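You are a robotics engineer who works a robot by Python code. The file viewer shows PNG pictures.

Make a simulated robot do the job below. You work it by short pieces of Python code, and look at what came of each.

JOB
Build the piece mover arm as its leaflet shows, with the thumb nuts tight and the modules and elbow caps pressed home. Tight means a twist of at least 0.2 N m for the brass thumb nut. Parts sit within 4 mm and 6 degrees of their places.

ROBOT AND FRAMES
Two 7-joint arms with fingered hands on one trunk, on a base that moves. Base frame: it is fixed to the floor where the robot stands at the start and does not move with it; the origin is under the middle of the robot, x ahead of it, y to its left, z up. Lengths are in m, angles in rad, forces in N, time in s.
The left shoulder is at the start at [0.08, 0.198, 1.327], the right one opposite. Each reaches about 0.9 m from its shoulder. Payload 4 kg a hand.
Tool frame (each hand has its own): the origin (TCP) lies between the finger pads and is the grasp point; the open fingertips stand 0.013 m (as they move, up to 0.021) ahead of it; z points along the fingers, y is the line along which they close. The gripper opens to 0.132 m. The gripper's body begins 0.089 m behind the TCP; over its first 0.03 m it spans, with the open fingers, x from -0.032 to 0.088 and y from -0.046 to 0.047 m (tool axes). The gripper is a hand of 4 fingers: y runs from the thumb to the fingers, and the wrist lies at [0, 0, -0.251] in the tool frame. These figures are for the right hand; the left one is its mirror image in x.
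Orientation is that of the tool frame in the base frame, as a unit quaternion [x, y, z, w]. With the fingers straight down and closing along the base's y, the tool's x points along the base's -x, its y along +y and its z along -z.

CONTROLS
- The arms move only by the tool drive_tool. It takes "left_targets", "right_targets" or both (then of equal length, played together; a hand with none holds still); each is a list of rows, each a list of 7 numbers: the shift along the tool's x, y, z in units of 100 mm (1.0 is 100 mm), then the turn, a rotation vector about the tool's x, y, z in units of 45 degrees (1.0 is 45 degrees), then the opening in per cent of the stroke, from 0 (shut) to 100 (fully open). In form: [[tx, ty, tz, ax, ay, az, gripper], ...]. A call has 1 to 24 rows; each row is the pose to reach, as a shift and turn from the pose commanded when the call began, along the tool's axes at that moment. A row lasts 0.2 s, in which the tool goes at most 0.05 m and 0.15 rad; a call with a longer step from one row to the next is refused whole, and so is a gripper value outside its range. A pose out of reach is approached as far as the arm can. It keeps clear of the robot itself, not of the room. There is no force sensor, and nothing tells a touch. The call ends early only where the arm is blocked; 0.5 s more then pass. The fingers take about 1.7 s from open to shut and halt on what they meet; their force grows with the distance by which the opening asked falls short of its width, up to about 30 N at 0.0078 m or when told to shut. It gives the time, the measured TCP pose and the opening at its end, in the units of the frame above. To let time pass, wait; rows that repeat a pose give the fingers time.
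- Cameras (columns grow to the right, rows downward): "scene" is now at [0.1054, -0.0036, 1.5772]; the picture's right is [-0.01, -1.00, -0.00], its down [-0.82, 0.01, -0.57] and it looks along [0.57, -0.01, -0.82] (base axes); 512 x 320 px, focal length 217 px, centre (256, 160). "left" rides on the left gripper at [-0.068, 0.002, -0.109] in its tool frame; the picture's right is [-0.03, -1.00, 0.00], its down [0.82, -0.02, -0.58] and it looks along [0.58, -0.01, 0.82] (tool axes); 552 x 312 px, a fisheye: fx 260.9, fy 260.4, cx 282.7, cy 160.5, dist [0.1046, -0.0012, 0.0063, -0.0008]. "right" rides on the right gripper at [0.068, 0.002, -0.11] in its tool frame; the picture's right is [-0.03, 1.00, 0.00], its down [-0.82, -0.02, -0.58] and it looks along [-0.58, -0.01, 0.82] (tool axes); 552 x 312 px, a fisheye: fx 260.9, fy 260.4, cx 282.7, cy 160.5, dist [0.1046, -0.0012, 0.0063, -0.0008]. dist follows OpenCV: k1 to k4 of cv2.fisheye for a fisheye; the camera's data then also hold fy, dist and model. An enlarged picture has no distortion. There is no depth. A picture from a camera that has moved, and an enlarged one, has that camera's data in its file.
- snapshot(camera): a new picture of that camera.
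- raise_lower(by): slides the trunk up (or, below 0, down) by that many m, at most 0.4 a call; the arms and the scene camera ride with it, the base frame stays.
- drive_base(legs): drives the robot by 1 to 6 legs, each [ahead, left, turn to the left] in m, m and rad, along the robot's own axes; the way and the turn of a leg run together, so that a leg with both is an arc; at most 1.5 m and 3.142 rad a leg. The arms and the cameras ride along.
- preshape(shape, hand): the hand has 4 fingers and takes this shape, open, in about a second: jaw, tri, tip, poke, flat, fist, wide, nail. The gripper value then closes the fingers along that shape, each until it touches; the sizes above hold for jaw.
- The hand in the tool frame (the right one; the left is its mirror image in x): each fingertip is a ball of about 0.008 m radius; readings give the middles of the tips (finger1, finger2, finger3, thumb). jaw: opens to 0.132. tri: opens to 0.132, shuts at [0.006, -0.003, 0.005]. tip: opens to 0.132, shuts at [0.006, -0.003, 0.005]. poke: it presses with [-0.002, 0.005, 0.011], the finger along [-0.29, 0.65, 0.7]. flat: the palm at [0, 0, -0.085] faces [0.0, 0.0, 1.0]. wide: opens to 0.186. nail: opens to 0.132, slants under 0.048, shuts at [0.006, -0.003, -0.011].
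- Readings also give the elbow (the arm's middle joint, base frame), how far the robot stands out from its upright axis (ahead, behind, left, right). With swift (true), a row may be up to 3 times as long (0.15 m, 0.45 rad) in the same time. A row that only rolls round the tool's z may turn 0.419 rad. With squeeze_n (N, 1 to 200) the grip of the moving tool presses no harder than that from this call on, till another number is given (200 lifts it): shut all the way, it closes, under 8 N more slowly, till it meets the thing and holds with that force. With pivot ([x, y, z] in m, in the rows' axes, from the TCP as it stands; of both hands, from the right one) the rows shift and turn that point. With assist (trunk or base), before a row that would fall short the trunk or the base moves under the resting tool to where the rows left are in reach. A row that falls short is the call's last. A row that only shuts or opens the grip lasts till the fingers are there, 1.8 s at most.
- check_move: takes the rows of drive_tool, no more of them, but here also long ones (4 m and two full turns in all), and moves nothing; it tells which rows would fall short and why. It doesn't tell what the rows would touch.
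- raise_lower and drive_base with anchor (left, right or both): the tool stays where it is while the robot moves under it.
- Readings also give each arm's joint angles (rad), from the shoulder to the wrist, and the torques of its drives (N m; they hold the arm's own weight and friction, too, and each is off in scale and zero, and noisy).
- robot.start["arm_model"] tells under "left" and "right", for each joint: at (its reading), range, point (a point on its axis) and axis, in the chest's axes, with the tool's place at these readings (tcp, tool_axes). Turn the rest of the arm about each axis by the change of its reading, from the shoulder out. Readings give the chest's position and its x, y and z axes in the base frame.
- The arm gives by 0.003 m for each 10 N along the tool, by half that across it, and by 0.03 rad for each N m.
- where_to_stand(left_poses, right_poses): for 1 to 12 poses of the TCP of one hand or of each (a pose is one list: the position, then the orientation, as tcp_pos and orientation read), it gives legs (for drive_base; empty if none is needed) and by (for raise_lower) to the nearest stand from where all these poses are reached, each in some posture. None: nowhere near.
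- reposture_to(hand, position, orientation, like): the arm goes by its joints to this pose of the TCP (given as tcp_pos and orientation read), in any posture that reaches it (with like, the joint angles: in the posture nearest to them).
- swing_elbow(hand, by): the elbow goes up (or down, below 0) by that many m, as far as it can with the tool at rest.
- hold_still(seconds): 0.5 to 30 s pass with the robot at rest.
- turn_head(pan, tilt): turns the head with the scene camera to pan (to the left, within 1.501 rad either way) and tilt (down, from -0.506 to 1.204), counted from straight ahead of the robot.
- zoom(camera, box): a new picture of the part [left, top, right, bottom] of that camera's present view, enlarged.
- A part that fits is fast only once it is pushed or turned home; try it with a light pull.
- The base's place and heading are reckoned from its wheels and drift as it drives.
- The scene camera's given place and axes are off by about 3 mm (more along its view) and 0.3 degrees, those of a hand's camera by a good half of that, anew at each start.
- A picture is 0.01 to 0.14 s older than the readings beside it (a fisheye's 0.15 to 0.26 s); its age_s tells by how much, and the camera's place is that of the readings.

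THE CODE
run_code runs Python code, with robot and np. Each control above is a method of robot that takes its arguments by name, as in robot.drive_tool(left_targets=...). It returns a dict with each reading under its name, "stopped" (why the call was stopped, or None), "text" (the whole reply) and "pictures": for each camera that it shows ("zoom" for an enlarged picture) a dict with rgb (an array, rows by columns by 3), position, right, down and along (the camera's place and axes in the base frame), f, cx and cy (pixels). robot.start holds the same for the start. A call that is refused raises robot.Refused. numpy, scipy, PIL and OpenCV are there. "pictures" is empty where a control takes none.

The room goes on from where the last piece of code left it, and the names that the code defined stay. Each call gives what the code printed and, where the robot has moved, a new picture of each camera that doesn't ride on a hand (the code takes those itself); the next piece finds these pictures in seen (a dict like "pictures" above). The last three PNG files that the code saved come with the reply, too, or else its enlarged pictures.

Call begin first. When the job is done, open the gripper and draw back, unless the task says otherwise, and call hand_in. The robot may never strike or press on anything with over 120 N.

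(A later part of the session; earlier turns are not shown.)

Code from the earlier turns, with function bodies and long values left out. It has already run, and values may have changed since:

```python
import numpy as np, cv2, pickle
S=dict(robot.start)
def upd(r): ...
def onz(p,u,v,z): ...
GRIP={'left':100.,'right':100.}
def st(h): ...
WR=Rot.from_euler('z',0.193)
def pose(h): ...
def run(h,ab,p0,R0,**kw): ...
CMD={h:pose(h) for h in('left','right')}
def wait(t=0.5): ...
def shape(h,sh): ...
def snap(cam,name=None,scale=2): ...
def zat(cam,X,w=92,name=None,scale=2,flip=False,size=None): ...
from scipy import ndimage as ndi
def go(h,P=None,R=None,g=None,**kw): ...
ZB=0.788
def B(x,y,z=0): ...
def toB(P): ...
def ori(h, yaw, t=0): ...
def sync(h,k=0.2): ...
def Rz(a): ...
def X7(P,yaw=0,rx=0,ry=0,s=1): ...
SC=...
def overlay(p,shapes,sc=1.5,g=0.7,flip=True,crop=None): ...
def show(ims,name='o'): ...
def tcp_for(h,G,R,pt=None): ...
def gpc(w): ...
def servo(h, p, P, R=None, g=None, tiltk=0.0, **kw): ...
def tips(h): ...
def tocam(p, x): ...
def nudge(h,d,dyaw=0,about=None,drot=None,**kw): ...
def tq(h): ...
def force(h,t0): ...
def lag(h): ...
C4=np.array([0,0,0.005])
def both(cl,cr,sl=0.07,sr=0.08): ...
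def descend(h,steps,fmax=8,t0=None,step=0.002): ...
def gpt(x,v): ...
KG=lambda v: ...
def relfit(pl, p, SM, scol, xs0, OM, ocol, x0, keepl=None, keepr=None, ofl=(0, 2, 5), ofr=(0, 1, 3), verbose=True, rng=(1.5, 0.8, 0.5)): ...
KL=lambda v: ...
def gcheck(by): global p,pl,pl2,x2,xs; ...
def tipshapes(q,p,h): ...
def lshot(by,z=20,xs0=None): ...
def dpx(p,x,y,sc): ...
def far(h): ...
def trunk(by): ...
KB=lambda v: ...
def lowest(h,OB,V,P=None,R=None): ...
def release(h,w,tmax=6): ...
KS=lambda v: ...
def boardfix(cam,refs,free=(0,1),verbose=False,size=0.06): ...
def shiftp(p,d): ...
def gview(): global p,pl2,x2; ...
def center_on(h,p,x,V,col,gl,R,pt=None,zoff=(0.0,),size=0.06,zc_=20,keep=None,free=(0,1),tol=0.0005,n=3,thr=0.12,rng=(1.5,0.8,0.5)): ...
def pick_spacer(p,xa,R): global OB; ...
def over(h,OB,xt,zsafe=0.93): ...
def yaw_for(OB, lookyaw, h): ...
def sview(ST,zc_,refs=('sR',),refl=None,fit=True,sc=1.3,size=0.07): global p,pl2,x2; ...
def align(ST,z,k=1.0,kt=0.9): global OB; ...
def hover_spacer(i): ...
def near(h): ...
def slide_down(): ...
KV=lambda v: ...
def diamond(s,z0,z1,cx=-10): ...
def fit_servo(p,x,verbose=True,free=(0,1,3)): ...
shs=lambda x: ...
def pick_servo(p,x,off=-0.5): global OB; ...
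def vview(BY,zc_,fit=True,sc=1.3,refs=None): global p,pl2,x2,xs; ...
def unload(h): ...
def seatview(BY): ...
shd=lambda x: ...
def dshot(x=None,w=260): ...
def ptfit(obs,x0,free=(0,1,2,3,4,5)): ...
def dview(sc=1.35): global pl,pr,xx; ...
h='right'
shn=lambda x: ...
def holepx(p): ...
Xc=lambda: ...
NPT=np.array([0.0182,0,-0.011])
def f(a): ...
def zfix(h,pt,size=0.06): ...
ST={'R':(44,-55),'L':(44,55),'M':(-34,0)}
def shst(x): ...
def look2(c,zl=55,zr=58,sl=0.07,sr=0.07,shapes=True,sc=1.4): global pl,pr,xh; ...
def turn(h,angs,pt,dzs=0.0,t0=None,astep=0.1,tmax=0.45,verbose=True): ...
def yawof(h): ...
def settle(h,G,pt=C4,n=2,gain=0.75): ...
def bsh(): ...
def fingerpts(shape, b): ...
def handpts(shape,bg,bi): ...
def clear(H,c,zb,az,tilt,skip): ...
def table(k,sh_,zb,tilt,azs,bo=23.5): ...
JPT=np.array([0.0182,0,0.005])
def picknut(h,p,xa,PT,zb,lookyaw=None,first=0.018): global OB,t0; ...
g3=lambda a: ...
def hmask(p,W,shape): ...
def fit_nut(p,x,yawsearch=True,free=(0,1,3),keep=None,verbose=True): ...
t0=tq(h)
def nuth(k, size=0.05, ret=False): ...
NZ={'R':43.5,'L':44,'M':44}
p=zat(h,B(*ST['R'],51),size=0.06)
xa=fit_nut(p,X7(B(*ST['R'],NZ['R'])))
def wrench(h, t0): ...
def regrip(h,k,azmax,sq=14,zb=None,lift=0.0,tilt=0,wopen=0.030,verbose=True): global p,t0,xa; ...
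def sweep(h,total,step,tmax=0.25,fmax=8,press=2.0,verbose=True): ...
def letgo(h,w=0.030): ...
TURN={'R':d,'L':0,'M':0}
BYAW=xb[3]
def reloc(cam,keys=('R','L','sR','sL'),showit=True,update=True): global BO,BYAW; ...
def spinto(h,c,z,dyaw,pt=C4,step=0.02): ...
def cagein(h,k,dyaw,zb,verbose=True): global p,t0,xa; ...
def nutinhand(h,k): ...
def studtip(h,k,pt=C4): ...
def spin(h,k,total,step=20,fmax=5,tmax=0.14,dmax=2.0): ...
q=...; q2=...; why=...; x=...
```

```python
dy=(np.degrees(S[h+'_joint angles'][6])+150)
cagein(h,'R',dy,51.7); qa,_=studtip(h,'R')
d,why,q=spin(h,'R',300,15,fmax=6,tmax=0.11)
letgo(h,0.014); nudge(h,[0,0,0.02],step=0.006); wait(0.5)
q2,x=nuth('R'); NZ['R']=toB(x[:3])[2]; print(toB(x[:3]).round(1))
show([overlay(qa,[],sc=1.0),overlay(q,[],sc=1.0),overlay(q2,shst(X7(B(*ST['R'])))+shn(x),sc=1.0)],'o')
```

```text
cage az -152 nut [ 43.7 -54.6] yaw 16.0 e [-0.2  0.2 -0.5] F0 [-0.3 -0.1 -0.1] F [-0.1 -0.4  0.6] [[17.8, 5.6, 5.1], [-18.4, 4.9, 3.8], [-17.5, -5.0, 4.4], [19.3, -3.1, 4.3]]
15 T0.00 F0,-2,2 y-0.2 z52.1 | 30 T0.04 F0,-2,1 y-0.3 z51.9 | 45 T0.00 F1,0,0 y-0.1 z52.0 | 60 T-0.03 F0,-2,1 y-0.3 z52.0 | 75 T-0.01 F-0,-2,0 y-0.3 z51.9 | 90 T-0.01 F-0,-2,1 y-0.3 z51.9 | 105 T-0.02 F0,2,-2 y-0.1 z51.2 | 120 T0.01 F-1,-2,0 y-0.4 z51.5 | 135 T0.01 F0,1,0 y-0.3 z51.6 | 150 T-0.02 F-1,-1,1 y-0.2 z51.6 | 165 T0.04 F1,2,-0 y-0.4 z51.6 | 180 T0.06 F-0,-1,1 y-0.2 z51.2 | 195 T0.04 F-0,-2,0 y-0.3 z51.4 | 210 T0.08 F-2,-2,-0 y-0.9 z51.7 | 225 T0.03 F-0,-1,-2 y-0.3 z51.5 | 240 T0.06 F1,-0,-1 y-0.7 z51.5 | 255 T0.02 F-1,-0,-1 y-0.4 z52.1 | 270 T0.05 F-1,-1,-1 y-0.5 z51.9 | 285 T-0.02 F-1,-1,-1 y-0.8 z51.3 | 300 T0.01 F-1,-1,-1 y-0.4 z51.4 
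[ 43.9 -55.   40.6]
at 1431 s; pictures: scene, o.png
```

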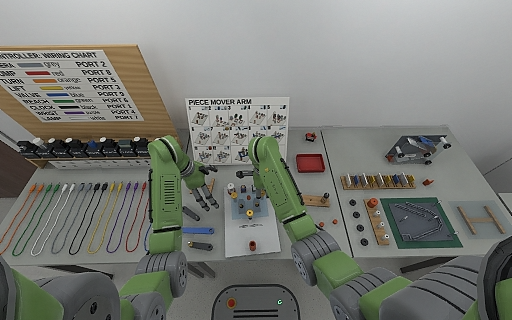

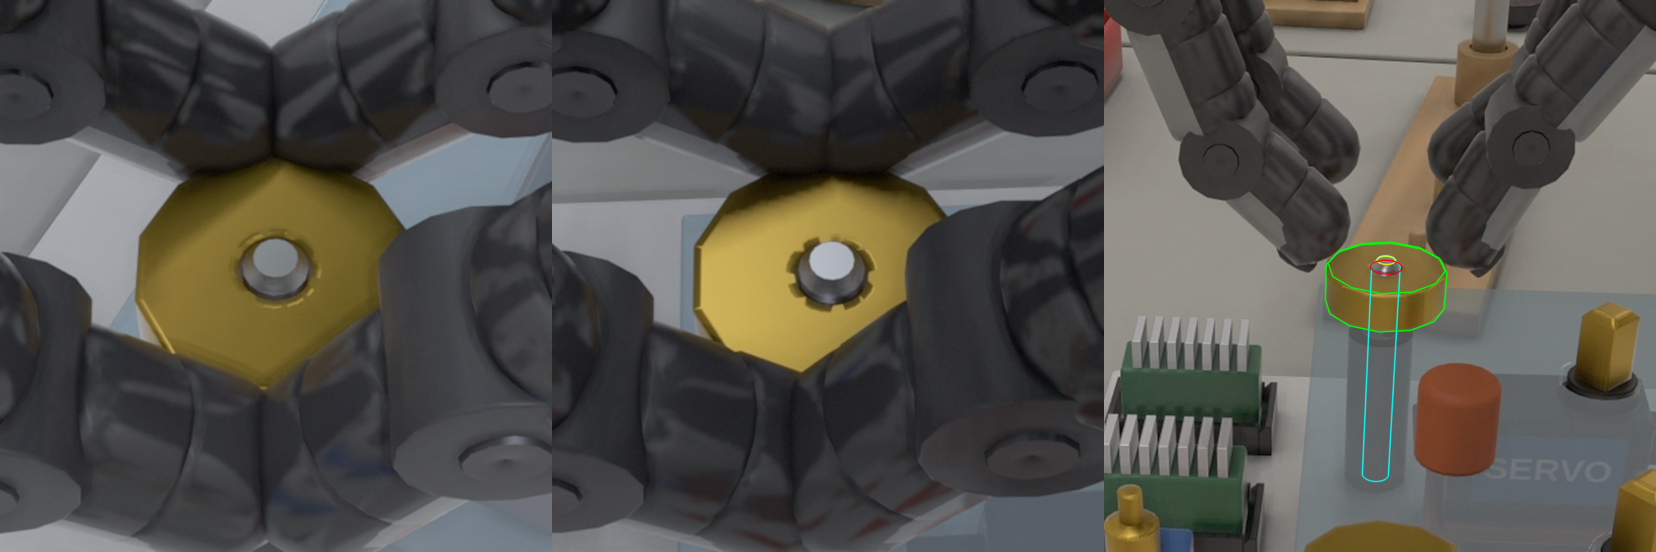

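```python
def tqa(h,n=4):
    o=[]
    for i in range(n):
        upd(robot.snapshot(camera='scene')) if False else wait(0.5); o.append(tq(h))
    return np.array(o)
def pinch(h,k,azmax,zb,PT=JPT,sq=200,tilt=0,wopen=0.030):
    global t0,xa,p
    P,R=CMD[h]; G=toB(P+R.apply(PT))
    if G[2]<69: nudge(h,[0,0,(71-G[2])/1000],step=0.008)
    go(h,g=gpc(wopen))
    q7=np.degrees(S[h+'_joint angles'][6]); d=(azmax+BYAW-12-yawof(h)+180)%360-180
    if q7-d>165: d+=360
    if q7-d<-165: d-=360
    spinto(h,ST[k],71,d,pt=PT); sync(h,0.2)
    p=zat(h,B(*ST[k],49),size=0.06); xa=fit_nut(p,X7(B(*ST[k],NZ[k])),verbose=False)
    assert np.linalg.norm(toB(xa[:3])[:2]-ST[k])<4,toB(xa[:3])
    ly=azmax+BYAW-((azmax+BYAW-(xa[3]+15))%30); R=ori(h,ly,tilt); G=np.r_[xa[:2],ZB+zb/1000]
    servo(h,p,tcp_for(h,G+[0,0,0.018],R,PT),R,step=0.01,astep=0.1); wait(0.5)
    p=zat(h,B(*ST[k],49),size=0.06); xa=fit_nut(p,xa,yawsearch=False,verbose=False); G=np.r_[xa[:2],ZB+zb/1000]; t1=tq(h)
    servo(h,p,tcp_for(h,G+[0,0,0.001],R,PT),R,step=0.004); wait(0.5)
    F0=force(h,t1); assert np.abs(F0).max()<4,F0
    for i in range(4):
        p=zat(h,B(*ST[k],49),size=0.06); xa=fit_nut(p,xa,yawsearch=False,verbose=False); e=tcp_for(h,np.r_[xa[:2],G[2]],R,PT)-p['P']
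        if (np.abs(e[:2]).max()<0.0006 and abs(e[2])<0.0009) or i==3: break
        nudge(h,[0.7*e[0],0.7*e[1],0.6*e[2]],step=0.002); wait(0.5)
    t0=tqa(h,3).mean(0)
    go(h,g=0,squeeze_n=sq); wait(0.7)
    print('pinch az %.0f'%(ly-BYAW),'nut',toB(xa[:3])[:2].round(1),'yaw %.1f'%(xa[3]%30),'e',(e*1000).round(1),'F0',F0.round(1),'F',force(h,t0).round(1),tips(h))
    return ly-BYAW
def relyaw(h,k,PT=JPT):
    q=zfix(h,PT,0.055); x=fit_nut(q,X7(np.r_[(q['P']+q['R'].apply(PT))[:2],ZB+NZ[k]/1000]),verbose=False); o=tocam(q,x)[0]*1000
    ly=q['R'].apply([-1,0,0]); ly=np.degrees(np.arctan2(ly[1],ly[0]))
    return q,x,o,(x[3]+15-ly+15)%30-15
def tighten(h,k,total,step=5,tmax=0.33,fmax=8,PT=JPT):
    done=0; why=''; ims=[]
    while done<total-0.5:
        a=min(step,total-done); P,R=CMD[h]; c=P+R.apply(PT); n=max(1,int(np.ceil(a/2.5)))
        r=run(h,[(c+Rz(-a*i/n).apply(P-c),Rz(-a*i/n)*R,GRIP[h]) for i in range(1,n+1)],P,R); done+=a
        tt=tqa(h,2); tm=tt.mean(0); F=force(h,t0+tq(h)-tm); Rm=pose(h)[1]; Ft=Rm.inv().apply(WR.inv().apply(F)); T7=(tm-t0)[6]; T=T7-PT[0]*Ft[1]
        q,x,o,ry=relyaw(h,k,PT); tp=tips(h)
        print('%.0f T7 %.2f (%s) T %.2f F'%(done,T7,(tt[:,6]-t0[6]).round(2),T),F.round(1),'nut',o[:2].round(1),'rel yaw %.1f'%ry,'abs %.1f'%(x[3]%30),'tips',tp[0],tp[3])
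        if r.get('bad'): why='bad'
        elif np.hypot(*F[:2])>fmax: why='force'
        elif min(T,T7)>tmax: why='tight'
        elif abs(o[0]-PT[0]*1000)>3.5: why='drift'
        if why: break
    print(why); return done,why,q,x
az=pinch(h,'R',-25,51.2); im0=overlay(p,shn(xa),sc=1.0)
q,x,o,ry=relyaw(h,'R'); print(o.round(1),ry); im1=overlay(q,shn(x),sc=1.0)
d,why,q,x=tighten(h,'R',20)
show([im0,im1,overlay(q,shn(x),sc=1.0)],'o')
```

```text
pinch az -31 nut [ 45.  -55.1] yaw 18.5 e [-0.5 -0.4 -0.8] F0 [ 0.3  0.  -0.4] F [-0.9  1.4  0.7] [[18.3, 18.5, 3.4], [-18.0, 4.1, 4.5], [-17.4, -5.0, 4.7], [19.2, -17.5, 5.0]]
[18.4 -0.7 16.6] 0.608708311730112
5 T7 0.10 ([0.09 0.11]) T 0.04 F [-2.3  4.   1. ] nut [20.4 -0.3] rel yaw 4.1 abs 17.7 tips [18.2, 16.3, 3.4] [18.3, -16.7, 3.8]
10 T7 0.15 ([0.14 0.16]) T 0.07 F [-1.3  5.2  0.8] nut [20.5 -0.6] rel yaw 5.6 abs 14.4 tips [18.2, 16.3, 3.4] [18.3, -16.7, 3.8]
15 T7 0.11 ([0.1  0.13]) T 0.04 F [-2.9  6.1  0.4] nut [20.5 -0.4] rel yaw 4.7 abs 8.3 tips [18.2, 16.3, 3.4] [18.3, -16.7, 3.8]
20 T7 0.11 ([0.1  0.12]) T 0.06 F [-2.9  5.2  0.8] nut [20.7 -0.3] rel yaw 2.5 abs 1.3 tips [18.2, 16.3, 3.4] [18.3, -16.7, 3.8]
at 1448 s; pictures: scene, o.png
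```

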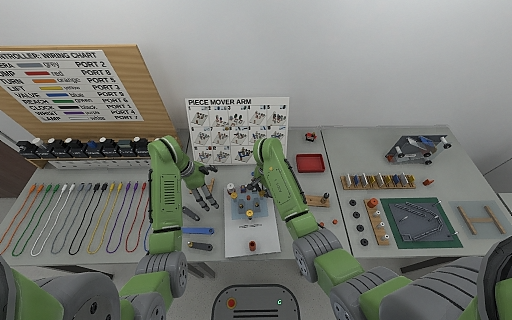

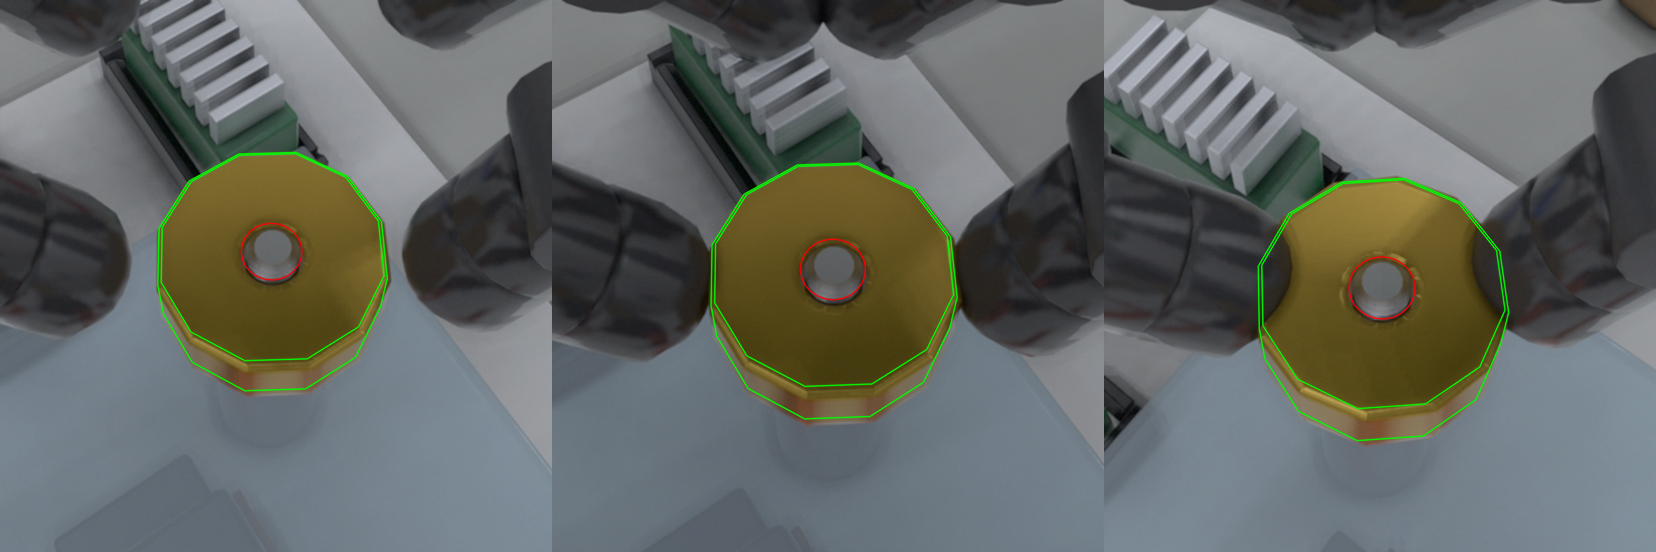

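```python
def tighten(h,k,total,step=5,tmax=0.33,fmax=9,PT=JPT):
    done=0; why=''; ims=[]; F=force(h,t0)
    while done<total-0.5:
        a=min(step,total-done); P,R=CMD[h]; c=P+R.apply(PT); n=max(1,int(np.ceil(a/2.5)))
        Fw=WR.inv().apply(F); dx=np.clip(-0.00012*np.r_[Fw[:2],0],-0.0008,0.0008)
        r=run(h,[(c+Rz(-a*i/n).apply(P-c)+dx*i/n,Rz(-a*i/n)*R,GRIP[h]) for i in range(1,n+1)],P,R); done+=a
        tt=tqa(h,2); tm=tt.mean(0); F=force(h,t0+tq(h)-tm); Rm=pose(h)[1]; Ft=Rm.inv().apply(WR.inv().apply(F)); T7=(tm-t0)[6]; T=T7-PT[0]*Ft[1]
        q,x,o,ry=relyaw(h,k,PT); tp=tips(h)
        print('%.0f T7 %.2f T %.2f F'%(done,T7,T),F.round(1),'nut',o[:2].round(1),'rel yaw %.1f'%ry,'abs %.1f'%(x[3]%30),'tips',tp[0],tp[3])
        if r.get('bad'): why='bad'
        elif np.hypot(*F[:2])>fmax: why='force'
        elif min(T,T7)>tmax: why='tight'
        elif abs(o[0]-PT[0]*1000)>3.5 or abs(ry)>13: why='slip'
        if why: break
    print(why); return done,why,q,x
d,why,q,x=tighten(h,'R',45)
show([overlay(q,shn(x),sc=1.0),overlay(zat('left',B(*ST['R'],50),size=0.06),[],sc=1.0)],'o'); st(h)
```

```text
5 T7 0.10 T 0.06 F [-2.1  4.4  0.9] nut [21.1 -0.3] rel yaw 4.3 abs 27.9 tips [18.2, 16.3, 3.4] [18.3, -16.7, 3.8]
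10 T7 0.09 T 0.07 F [-2.5  3.9  0.6] nut [21.3 -0.2] rel yaw 4.5 abs 23.1 tips [18.2, 16.3, 3.4] [18.3, -16.7, 3.8]
15 T7 0.15 T 0.11 F [-1.5  4.9 -0. ] nut [21.5 -0.3] rel yaw 2.6 abs 16.4 tips [18.2, 16.3, 3.4] [19.5, -17.2, 4.0]
20 T7 0.15 T 0.12 F [-1.5  4.7  0.3] nut [22.  -0.4] rel yaw 4.0 abs 12.8 tips [19.2, 16.3, 4.8] [19.5, -17.2, 4.0]
slip
right t=1455.5 [ 0.559  -0.0516  0.8444] z [ 0.0056  0.0006 -1.    ] yaw -66.2 w 0.0149 q [-0.335  0.134  0.353  1.279  2.367  2.192  2.288]
at 1456 s; pictures: scene, o.png
```

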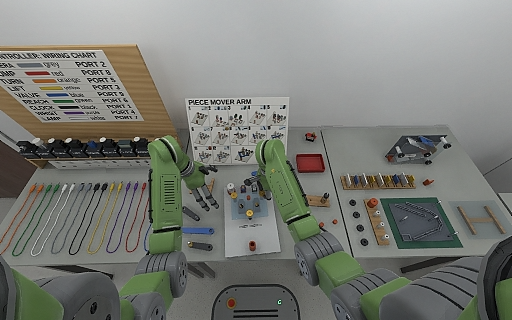

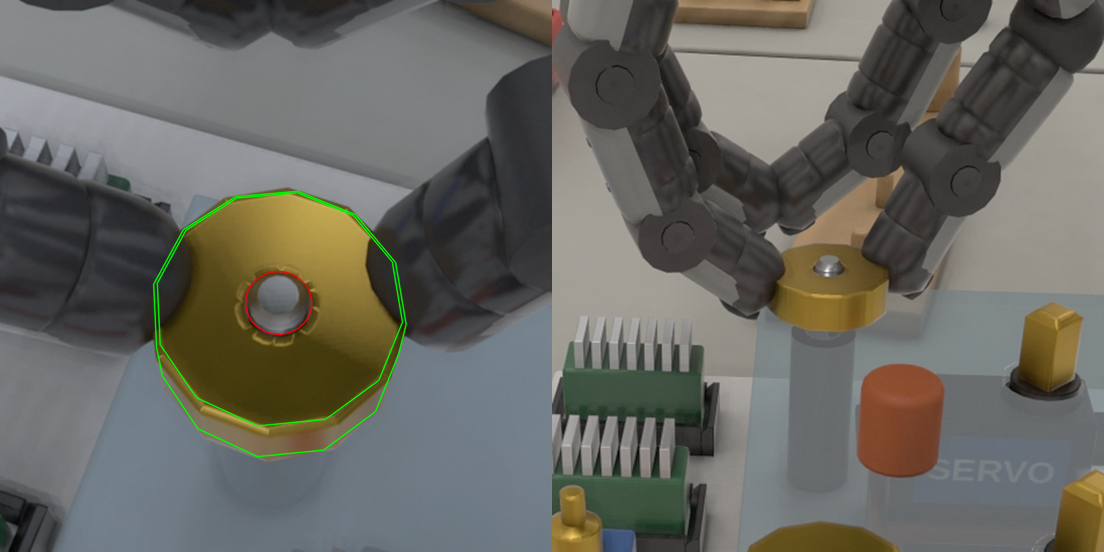

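```python
def tighten(h,k,total,step=5,tmax=0.33,fmax=9,PT=JPT):
    done=0; why=''; q,x,o,ry=relyaw(h,k,PT); print('start',o.round(1),'rel %.1f'%ry,'abs %.1f'%(x[3]%30),force(h,t0).round(1))
    while done<total-0.5:
        a=min(step,total-done); P,R=CMD[h]; c=P+R.apply(PT); n=max(1,int(np.ceil(a/2.5)))
        dx=R.apply([np.clip(0.5*(o[0]/1000-PT[0]),-0.0007,0.0007),0,0]); dx[2]=0
        r=run(h,[(c+Rz(-a*i/n).apply(P-c)+dx*i/n,Rz(-a*i/n)*R,GRIP[h]) for i in range(1,n+1)],P,R); done+=a
        tt=tqa(h,2); tm=tt.mean(0); F=force(h,t0+tq(h)-tm); Rm=pose(h)[1]; Ft=Rm.inv().apply(WR.inv().apply(F)); T7=(tm-t0)[6]; T=T7-PT[0]*Ft[1]
        q,x,o,ry=relyaw(h,k,PT); tp=tips(h)
        print('%.0f T7 %.2f T %.2f Ft'%(done,T7,T),Ft.round(1),'nut',o.round(1),'rel %.1f'%ry,'abs %.1f'%(x[3]%30),tp[0],tp[3])
        if r.get('bad'): why='bad'
        elif np.hypot(*F[:2])>fmax: why='force'
        elif min(T,T7)>tmax: why='tight'
        elif abs(o[0]-PT[0]*1000)>3.0 or abs(ry)>13: why='slip'
        if why: break
    print(why); return done,why,q,x
letgo(h)
az=pinch(h,'R',-15,50.9); wait(1.0)
d,why,q,x=tighten(h,'R',50)
show([overlay(q,shn(x),sc=1.0),overlay(zat('left',B(*ST['R'],50),size=0.06),[],sc=1.0)],'o'); st(h)
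```

```text
pinch az -31 nut [ 45.  -55.4] yaw 18.2 e [-0.4  0.2  0.2] F0 [-0.2 -0.7 -1.3] F [-0.1  1.6  0.7] [[17.9, 18.7, 3.6], [-18.0, 3.9, 5.5], [-17.8, -6.9, 5.3], [18.2, -17.3, 5.1]]
start [20.1  1.  14.9] rel 1.0 abs 19.8 [-2.   3.9  1.3]
5 T7 0.17 T 0.11 Ft [ 3.9  2.8 -2.2] nut [20.1  1.1 15.5] rel 1.4 abs 15.4 [18.3, 18.2, 4.2] [17.8, -15.8, 4.2]
10 T7 0.12 T 0.04 Ft [ 2.8  4.4 -0.2] nut [19.5  1.  15. ] rel 6.1 abs 15.1 [18.3, 18.2, 4.2] [17.0, -16.3, 3.5]
15 T7 0.19 T 0.14 Ft [ 2.5  2.3 -1.3] nut [18.9  0.8 15. ] rel 11.4 abs 15.5 [18.3, 18.2, 4.2] [19.0, -16.8, 4.1]
20 T7 0.20 T 0.17 Ft [ 3.5  1.1 -1.2] nut [17.7  0.9 14.9] rel -13.5 abs 15.4 [18.3, 18.2, 4.2] [17.4, -15.7, 3.3]
slip
right t=1479.0 [ 0.563  -0.0441  0.843 ] z [ 0.0008 -0.0027 -1.    ] yaw -46.0 w 0.016 q [-0.347  0.145  0.372  1.232  2.374  2.176  1.958]
at 1479 s; pictures: scene, o.png
```

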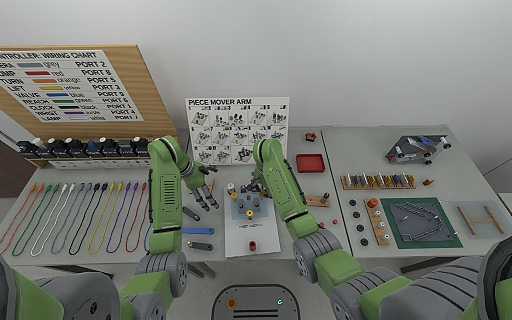

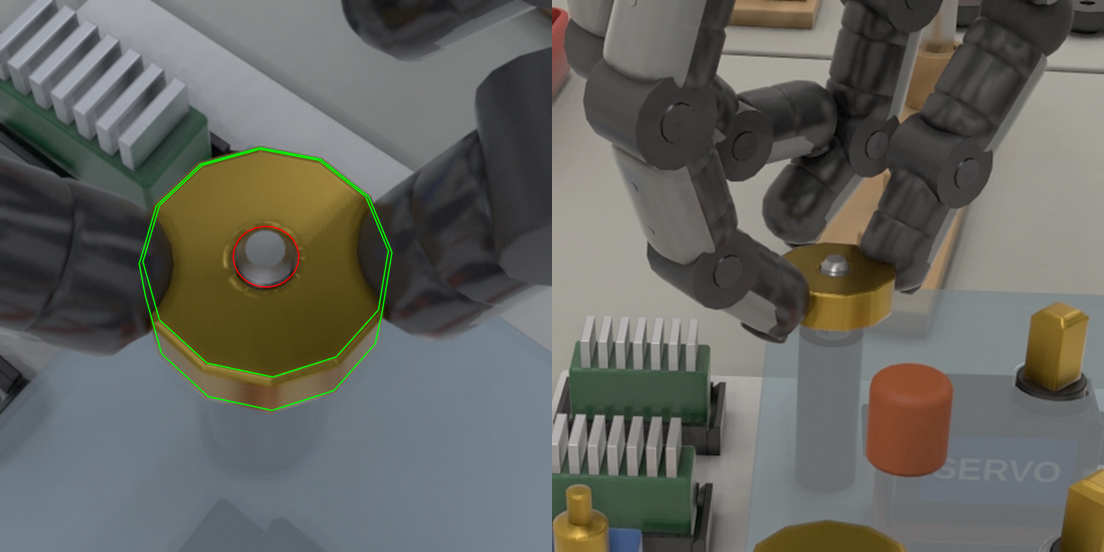

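```python
letgo(h); nudge(h,[0,0,0.04],step=0.008); shape(h,'nail'); go(h,g=gpc(0.031)); wait(1.0); print(tips(h))
go('left',g=gpc(0.016))
Rl=ori('left',-90+BYAW,0); Gh=B(-135,58,0)
go('left',[Gh[0],Gh[1]+0.03,0.90],Rl,step=0.03); go('left',Gh+[0,0,0.045],Rl,step=0.015); wait(0.8); sync('left',0.4); st('left')
snap('left','l',2)
```

```text
[[18.2, 22.6, -10.8], [-18.2, 23.5, -10.7], [-18.2, -24.4, -11.1], [18.4, -22.9, -9.5]]
left t=1494.2 [0.3626 0.0663 0.8321] z [ 0.004  -0.0045 -1.    ] yaw 94.8 w 0.016 q [-0.546 -0.387  0.271  1.934  2.313  2.283 -0.199]
at 1494 s; pictures: scene, l.png
```

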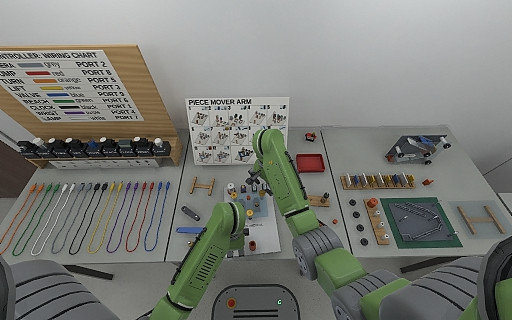

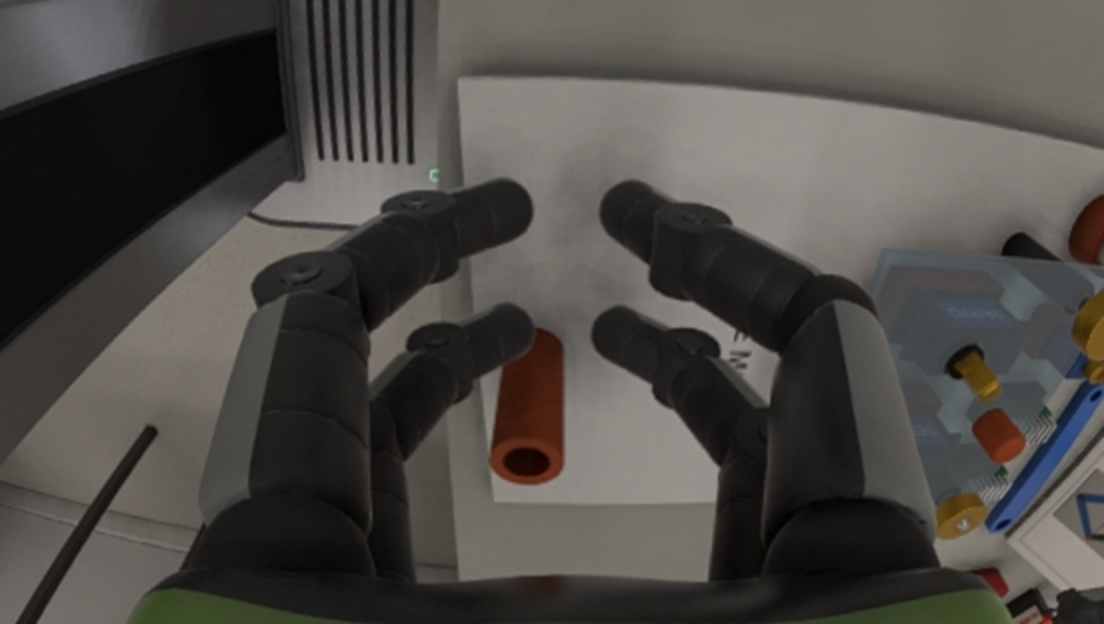

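```python
tl0=tq('left')
descend('left',[-0.012,-0.012,-0.004]+[-0.0015]*10,fmax=18,t0=tl0,step=0.004); print(tips('left'))
reloc('right',keys=('R','sR'),showit=False)
az=pinch(h,'R',-25,49.3,PT=NPT,wopen=0.031); wait(1.2); print(tips(h))
q,x,o,ry=relyaw(h,'R',NPT); print(o.round(1),ry,x[3]%30)
show([overlay(p,shn(xa),sc=1.0),overlay(q,shn(x),sc=1.0),overlay(zat('left',B(*ST['R'],50),size=0.06),[],sc=1.0)],'o')
```

```text
z 31.6 lag [-0.7 -1.7 -1. ] F [-0.1  0.1 -0.8]
z 20.6 lag [ 0.7  0.1 -0. ] F [-0.2  0.2  0.1]
z 16.4 lag [ 0.1 -1.1 -0.2] F [ 0.1 -0.1 -0.7]
z 15.6 lag [-0.1 -1.3  0.5] F [-0.6  0.8 -1.3]
z 15.4 lag [-0.3 -1.4  1.8] F [ 0.2  0.6 -3.1]
z 15.5 lag [-0.4 -1.4  3.4] F [ 1.2 -0.4 -8.3]
z 15.4 lag [-0.5 -1.4  4.8] F [  2.5  -2.4 -13.4]
z 15.4 lag [-0.2 -1.4  6.3] F [  2.3  -3.3 -18.3]
[[-16.8, 15.9, 5.3], [18.3, 14.7, 4.4], [17.8, -15.3, 5.1], [-18.5, -16.4, 4.4]]
fit [503.2  20.4 788. ] ang [4.5 0.  0. ] s 1.000 d [0.5 0.1 0. ] n 132/159 med 0.13
pinch az -36 nut [ 45.4 -54.5] yaw 13.6 e [ 0.6  0.3 -0.5] F0 [ 0.2  0.1 -0.2] F [-0.1  0.8  0.6] [[17.8, 20.2, -10.1], [-17.7, 7.6, -9.7], [-18.0, -8.3, -10.1], [18.3, -21.2, -11.9]]
[[18.0, 18.0, -11.4], [-18.6, 6.6, -12.1], [-18.4, -8.0, -11.9], [18.1, -16.6, -12.3]]
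[18.7  0.5 -2.3] 1.876049143730981 15.228875664326653
at 1517 s; pictures: scene, o.png
```

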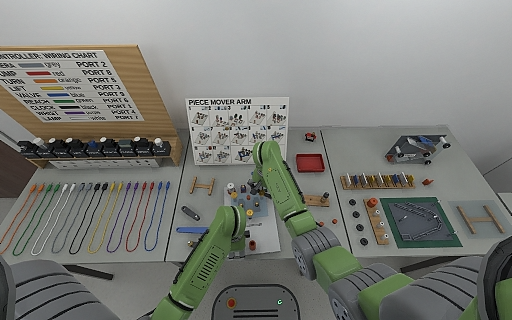

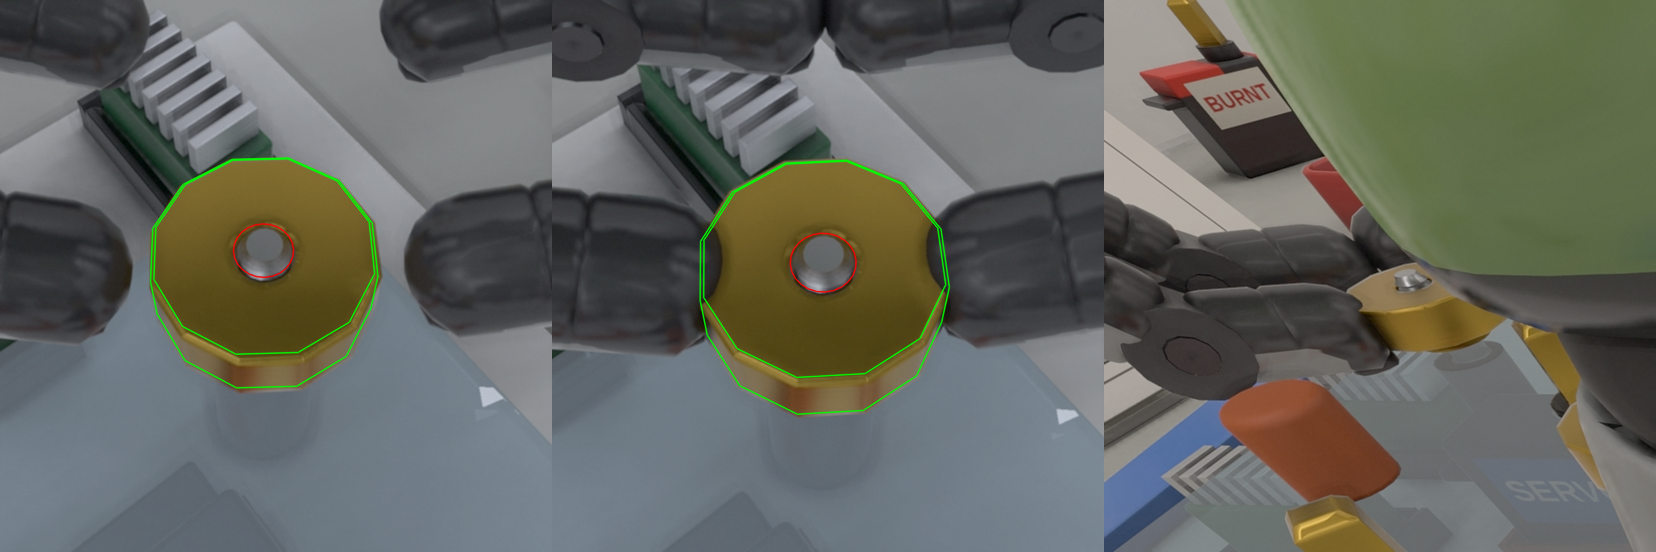

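```python
def tighten(h,k,total,step=6,tmax=0.35,fmax=12,PT=JPT,rate=3.0,slipmax=40):
    done=0; why=''; q,x,o,ry=relyaw(h,k,PT); print('start',o.round(1),'rel %.1f'%ry,'abs %.1f'%(x[3]%30),force(h,t0).round(1),'T7 %.2f'%(tq(h)-t0)[6]); a0=x[3]; turned=0
    while done<total-0.5:
        a=min(step,total-done); P,R=CMD[h]; c=P+R.apply(PT); n=max(1,int(np.ceil(a/rate)))
        dx=R.apply([np.clip(0.4*(o[0]/1000-PT[0]),-0.0006,0.0006),0,0]); dx[2]=0
        r=run(h,[(c+Rz(-a*i/n).apply(P-c)+dx*i/n,Rz(-a*i/n)*R,GRIP[h]) for i in range(1,n+1)],P,R); done+=a
        ta=tq(h); q,x,o,ry=relyaw(h,k,PT); tb=tq(h); tm=(ta+tb)/2
        F=force(h,t0+tq(h)-tm); Rm=pose(h)[1]; Ft=Rm.inv().apply(WR.inv().apply(F)); T7=(tm-t0)[6]; T=T7-PT[0]*Ft[1]; tp=tips(h)
        turned+=(a0-x[3]+10)%30-10; a0=x[3]
        print('%.0f T7 %.2f %.2f T %.2f Ft'%(done,(ta-t0)[6],(tb-t0)[6],T),Ft.round(1),'nut',o.round(1),'rel %.1f'%ry,'turned %.1f'%turned,tp[0],tp[3])
        if r.get('bad'): why='bad'
        elif np.hypot(*F[:2])>fmax: why='force'
        elif min(T,T7)>tmax: why='tight'
        elif abs(o[0]-PT[0]*1000)>3.0 or done-turned>slipmax: why='slip'
        if why: break
    print(why); return done,why,q,x
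d,why,q,x=tighten(h,'R',48,PT=NPT)
show([overlay(q,shn(x),sc=1.0)],'o'); st(h)
```

```text
start [18.7  0.5 -2.3] rel 2.3 abs 15.6 [1.3 4.4 0.2] T7 -0.05
6 T7 0.05 0.05 T -0.01 Ft [ 0.2  3.4 -1.2] nut [17.9  0.7 -1.8] rel 1.5 turned 6.6 [18.0, 18.0, -11.4] [18.1, -16.6, -12.3]
12 T7 0.23 0.23 T 0.17 Ft [ 0.9  3.1 -0.9] nut [18.5  0.4 -2.6] rel 9.2 turned 4.8 [18.0, 18.0, -11.4] [18.1, -16.6, -12.3]
18 T7 0.24 0.24 T 0.20 Ft [ 2.4  2.4 -1.7] nut [18.7  0.3 -2.2] rel -13.9 turned 3.5 [18.0, 18.0, -11.4] [16.3, -15.6, -12.4]
24 T7 0.34 0.34 T 0.25 Ft [ 2.1  5.2 -0.5] nut [19.1  0.3 -2.6] rel -13.2 turned 8.8 [18.3, 16.6, -12.0] [16.3, -15.6, -12.4]
30 T7 0.41 0.41 T 0.32 Ft [3.5 5.2 0.7] nut [19.3  0.4 -2.7] rel -13.8 turned 15.3 [18.4, 18.2, -11.9] [18.0, -16.5, -12.6]
36 T7 0.46 0.46 T 0.37 Ft [4.6 5.  1.2] nut [19.2  0.4 -2.9] rel -10.6 turned 18.2 [18.4, 18.2, -11.9] [18.0, -16.5, -12.6]
tight
right t=1522.1 [ 0.5581 -0.0484  0.8259] z [ 0.0047 -0.0038 -1.    ] yaw -67.0 w 0.0083 q [-0.342  0.164  0.302  1.241  2.414  2.107  2.358]
at 1522 s; pictures: scene, o.png
```

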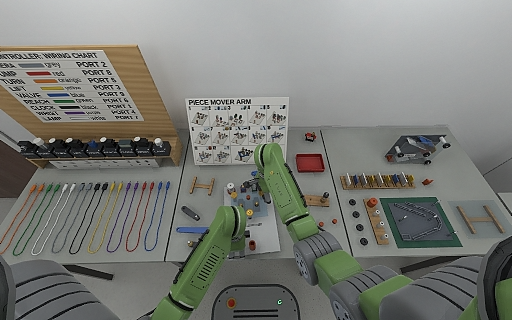

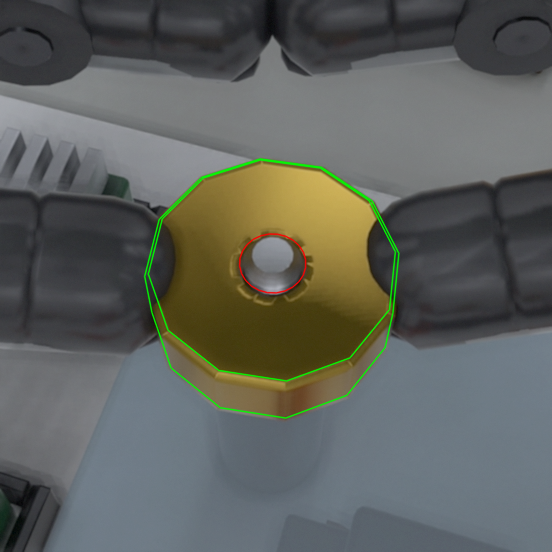

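```python
letgo(h,0.031); print('T7 after release %.2f'%(tq(h)-t0)[6],force(h,t0).round(1))
nudge(h,[0,0,0.02],step=0.006); nudge(h,[0,0,0.03],step=0.015)
p=zat(h,B(*ST['R'],49),size=0.06); xR=fit_nut(p,X7(B(*ST['R'],40.6))); YAWR=(xR[3]-BYAW)%30; print('R yaw on board',YAWR)
shape(h,'jaw'); go(h,g=gpc(0.014)); wait(1.0)
for tilt in(20,25,30,35): table('L','nail',50,tilt,list(range(-10,80,10)),bo=23)
for tilt in(15,20,25): table('L','nail',50,tilt,list(range(140,260,10)),bo=23)
table('M','nail',49.3,0,range(150,215,5),bo=23)
Hw=handpts('jaw',4.5,4.5)-[18.2,0,0]; Hwo=handpts('jaw',15,15)-[18.2,0,0]
for k in 'LM': print(k,'cage',[ '%d:%.0f/%.0f'%(az,clear(Hw,ST[k],52,az,0,'n'+k)[0],clear(Hwo,ST[k],52,az,0,'n'+k)[0]) for az in range(0,180,10)])
```

```text
T7 after release 0.08 [0.8 1.7 0.1]
fit [551.  -30.9 828.6] ang [27.9  0.   0. ] s 1.000 d [0. 0. 0.] n 101/112 med 0.10
R yaw on board 23.362980066568714
L nail 50 20 -10: 1knob -2knob | 0: 1knob -2knob | 10: 2noz 4knob | 20: 2pump 6pump | 30: 2noz 3pump | 40: 2noz 1noz | 50: 2noz -1noz | 60: 3noz -2noz | 70: 3noz 1noz
L nail 50 25 -10: 1knob -2knob | 0: 1knob -3knob | 10: 3noz 3knob | 20: 4noz 9pump | 30: 4noz 6pump | 40: 4noz 2noz | 50: 5noz 0noz | 60: 6noz -0noz | 70: 5noz 2noz
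L nail 50 30 -10: 0knob -2knob | 0: 1knob -4knob | 10: 4knob 2knob | 20: 7noz 10knob | 30: 6noz 9pump | 40: 7noz 5noz | 50: 8noz 2noz | 60: 8noz 3noz | 70: 7pump 4noz
L nail 50 35 -10: 0knob -2knob | 0: 0knob -4knob | 10: 3knob 1knob | 20: 8knob 8knob | 30: 10noz 11pump | 40: 10noz 8noz | 50: 11noz 5noz | 60: 10vn 5noz | 70: 8pump 7noz
L nail 50 15 140: 4pump 2pump | 150: 2knob -2knob | 160: 1knob -2knob | 170: 2sL -3sL | 180: 2sL -2sL | 190: 2sL 0sL | 200: 1sL 1knob | 210: 3sL -1knob | 220: 2sL -1knob | 230: 2sL -0sL | 240: 2sL -3sL | 250: 2sL -3sL
L nail 50 20 140: 3pump 2pump | 150: 1knob -2knob | 160: 1knob -2knob | 170: 3knob -2knob | 180: 4sL -0sL | 190: 4sL 3sL | 200: 4sL 3knob | 210: 5sL 2knob | 220: 4sL 2knob | 230: 4sL 2sL | 240: 4sL -1sL | 250: 4sL -1sL
L nail 50 25 140: 2pump 2pump | 150: 1knob -3knob | 160: 1knob -2knob | 170: 3knob -1knob | 180: 5knob 1knob | 190: 6sL 5sL | 200: 6sL 5knob | 210: 7sL 4knob | 220: 6sL 4knob | 230: 6sL 4sL | 240: 7sL 2sL | 250: 4pump 2sL
M nail 49.3 0 150: -0sL -0sL | 155: 4sL 3sL | 160: 7sL 7sL | 165: 10sL 10sL | 170: 14sL 14sL | 175: 17sL 17sL | 180: 19sL 20sL | 185: 17sR 17sR | 190: 14sR 14sR | 195: 10sR 10sR | 200: 7sR 7sR | 205: 4sR 3sR | 210: -0sR -0sR
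L cage ['0:6/4', '10:6/8', '20:6/4', '30:6/5', '40:5/3', '50:4/1', '60:4/-1', '70:5/-1', '80:6/1', '90:8/2', '100:9/4', '110:10/5', '120:9/3', '130:6/1', '140:5/-1', '150:4/-1', '160:4/0', '170:4/2']
M cage ['0:3/1', '10:3/-1', '20:7/-0', '30:10/2', '40:12/3', '50:13/6', '60:10/2', '70:7/1', '80:3/-0', '90:3/-1', '100:3/-0', '110:7/1', '120:10/2', '130:13/6', '140:12/3', '150:10/2', '160:7/-0', '170:3/-1']
at 1532 s; pictures: scene, 3010_zoom.png
```

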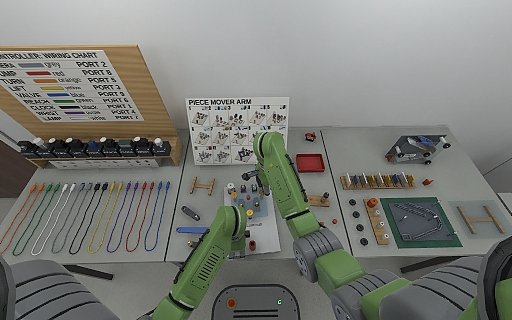

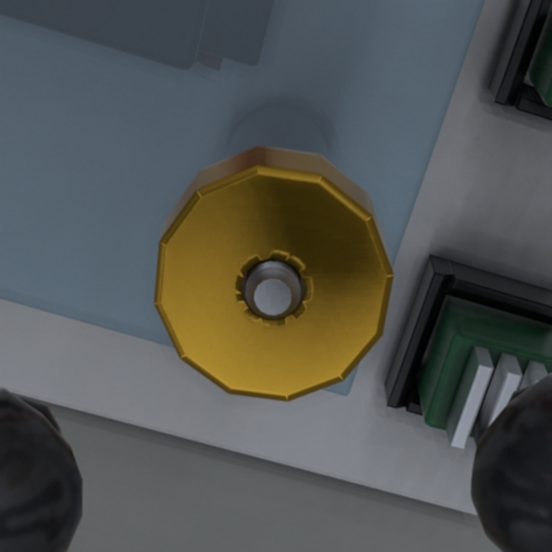

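```python
nudge('left',[0,0,0.01],step=0.004); nudge('left',[0,0.02,0.09],step=0.02)
go('left',[0.47,0.21,0.905],ori('left',-90+BYAW,20),g=100,step=0.03); wait(0.8); sync('left',0.4)
q2,x=nuth('M'); print('M',toB(x[:3]).round(1)); q3,x3=nuth('R'); print('R',toB(x3[:3]).round(1)); DZL=toB(x3[:3])[2]-40.5
def dyaw_to(h,az):
    # roll that brings the heading to az (board frame), taking the branch with the lowest wrist angle
    q7=np.degrees(S[h+'_joint angles'][6]); d=(az+BYAW-yawof(h))%360
    if q7-d<-168: d-=360
    return d
spinto(h,ST['M'],85,0)
d0=dyaw_to(h,230); print(d0); cagein(h,'M',d0,53.0); st(h)
d,why,q=spin(h,'M',280,20,fmax=5,tmax=0.12); TURN['M']+=d
show([overlay(q,[],sc=1.0),overlay(zat('left',B(*ST['M'],50),size=0.08),[],sc=1.0)],'o')
```

```text
M [-34.7   0.1  44.6]
R [ 43.5 -55.   40.2]
302.1875409439756
cage az -130 nut [-35.3   0.3] yaw 25.1 e [ 0.   0.5 -0.2] F0 [ 0.2  0.1 -0.4] F [-1.5 -2.2  1.9] [[18.5, 3.6, 2.2], [-17.8, 2.7, 4.3], [-18.0, -2.0, 3.2], [18.8, -3.8, 3.9]]
right t=1554.6 [0.469  0.0179 0.8469] z [ 0.0004 -0.0063 -1.    ] yaw -125.7 w 0.0 q [-0.579 -0.328  1.035  0.948  2.454  2.033 -2.618]
20 T-0.01 F-1,-2,1 y-0.5 z54.0 | 40 T-0.02 F-1,-2,1 y-0.8 z54.0 | 60 T0.00 F-0,-0,1 y-0.4 z54.1 | 80 T-0.01 F-0,-1,1 y-0.9 z54.1 | 100 T-0.04 F-0,-2,1 y-1.1 z54.1 | 120 T0.01 F-0,-2,1 y-1.1 z54.1 | 140 T-0.02 F-0,-2,2 y-1.1 z53.1 | 160 T-0.03 F-0,-2,1 y-1.1 z53.1 | 180 T0.02 F-1,-5,3 y-0.7 z53.1 force
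at 1570 s; pictures: scene, o.png
```

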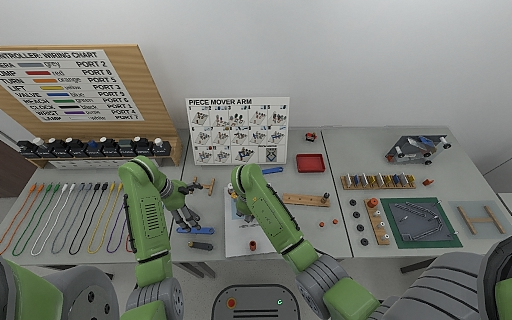

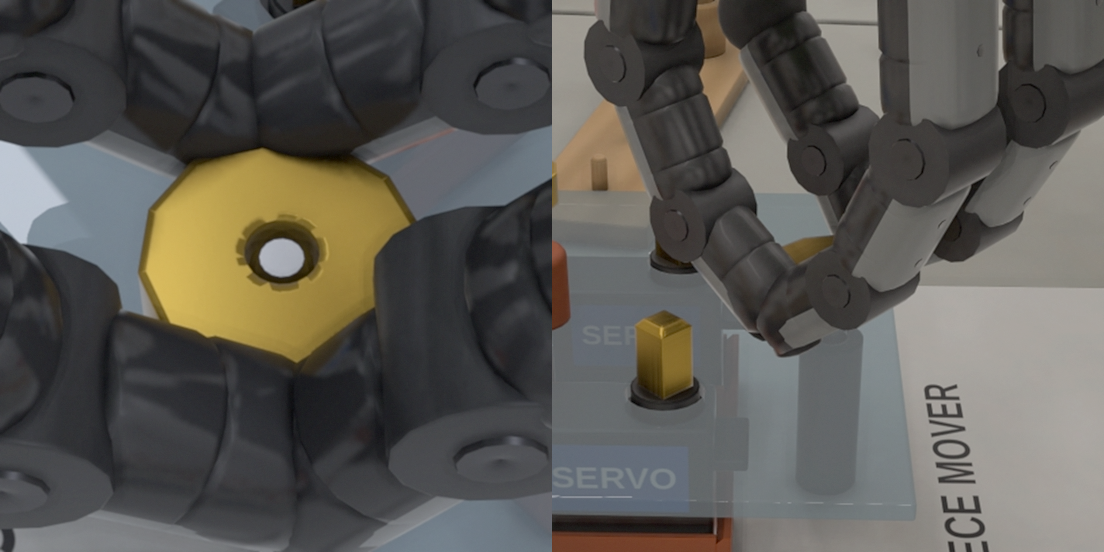

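```python
d,why,q=spin(h,'M',100,20,fmax=7,tmax=0.12); TURN['M']+=d
if not why:
    letgo(h,0.013); nudge(h,[0,0,0.02],step=0.006); wait(0.5)
q2,x=nuth('M'); print(toB(x[:3]).round(1))
show([overlay(q,[],sc=1.0),overlay(q2,shst(X7(B(*ST['M'])))+shn(x),sc=1.0)],'o')
```

```text
20 T-0.03 F-1,-2,1 y-0.8 z52.3 | 40 T0.03 F-1,-2,0 y-0.8 z52.5 | 60 T0.04 F-3,-3,1 y-0.5 z52.4 | 80 T0.01 F-2,-2,0 y-0.4 z52.4 | 100 T0.04 F-3,-1,-0 y-0.3 z52.4 
[-34.   -0.   43.7]
at 1582 s; pictures: scene, o.png
```

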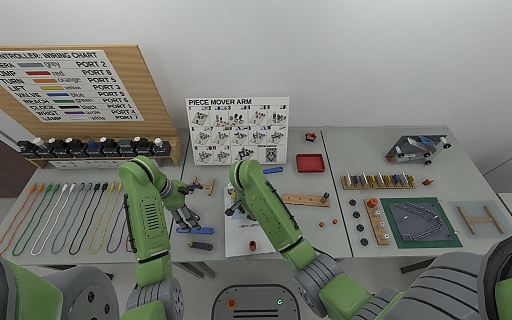

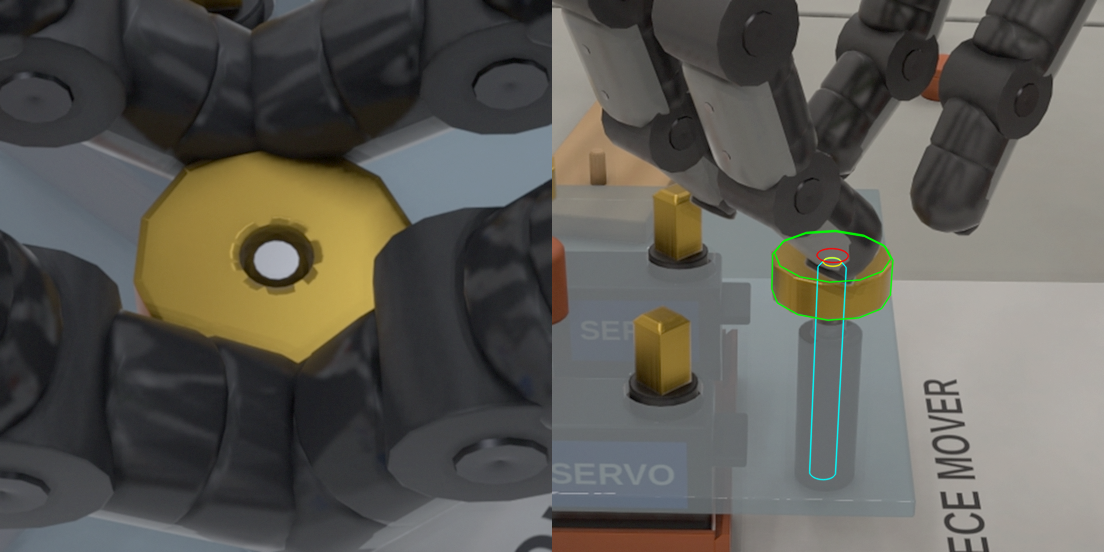

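```python
def spin(h,k,total,step=20,fmax=7,tmax=0.14,dmax=2.2,zt=52.0):
    done=0; why=''; log=[]; z=zt
    while done<total-0.5:
        a=min(step,total-done); P,R=CMD[h]; c=P+R.apply(C4); n=max(1,int(np.ceil(np.radians(a)/0.09)))
        dz=np.array([0,0,0.0004 if z<zt-0.6 else -0.0003 if z>zt+1.0 else 0])
        r=run(h,[(c+Rz(-a*i/n).apply(P-c)+dz,Rz(-a*i/n)*R,GRIP[h]) for i in range(1,n+1)],P,R); wait(0.5); done+=a
        F=force(h,t0); T=(tq(h)-t0)[6]; q,o=studtip(h,k); z=toB(pose(h)[0]+pose(h)[1].apply(C4))[2]
        log.append('%.0f T%.2f F%.0f,%.0f,%.0f y%s z%.1f'%(done,T,*F,'?' if o is None else '%.1f'%o[1],z))
        if r.get('bad'): why='bad'
        elif np.hypot(*F[:2])>fmax: why='force'
        elif T>tmax: why='torque'
        elif o is None or abs(o[1])>dmax: why='drift'
        if why: break
    print(' | '.join(log),why)
    return done,why,q
NZ['M']=43.3
for s_ in range(3):
    cagein(h,'M',dyaw_to(h,230),52.0)
    d,why,q=spin(h,'M',280,20,tmax=0.12); TURN['M']+=d
    if why: break
    letgo(h,0.013); nudge(h,[0,0,0.02],step=0.006); wait(0.5)
    q2,x=nuth('M'); NZ['M']-=d/360; print(toB(x[:3]).round(1),TURN['M'])
show([overlay(q,[],sc=1.0),overlay(q2,shst(X7(B(*ST['M'])))+shn(x),sc=1.0)],'o')
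```

```text
cage az -130 nut [-34.7  -0.6] yaw 23.7 e [-0.2 -0.2  0.3] F0 [-0.1  0.1 -0.8] F [-0.4 -1.   2.1] [[18.0, 3.8, 3.5], [-18.9, 1.7, 3.5], [-18.3, -5.0, 4.1], [19.9, -3.0, 2.9]]
20 T0.04 F-1,-2,1 y0.2 z51.1 | 40 T-0.02 F-1,-2,1 y-0.3 z52.6 | 60 T0.04 F-2,-1,-0 y-0.9 z52.6 | 80 T0.01 F-1,-2,1 y-0.9 z52.7 | 100 T0.02 F-1,-2,-1 y-1.0 z52.3 | 120 T0.01 F-0,-2,-1 y-1.0 z52.4 | 140 T0.04 F0,-4,1 y-1.5 z52.3 | 160 T0.04 F-1,-5,2 y-1.7 z52.5 | 180 T0.03 F-1,-5,2 y-1.4 z52.1 | 200 T0.04 F-3,-6,2 y-1.0 z52.2 force
at 1612 s; pictures: scene, o.png
```

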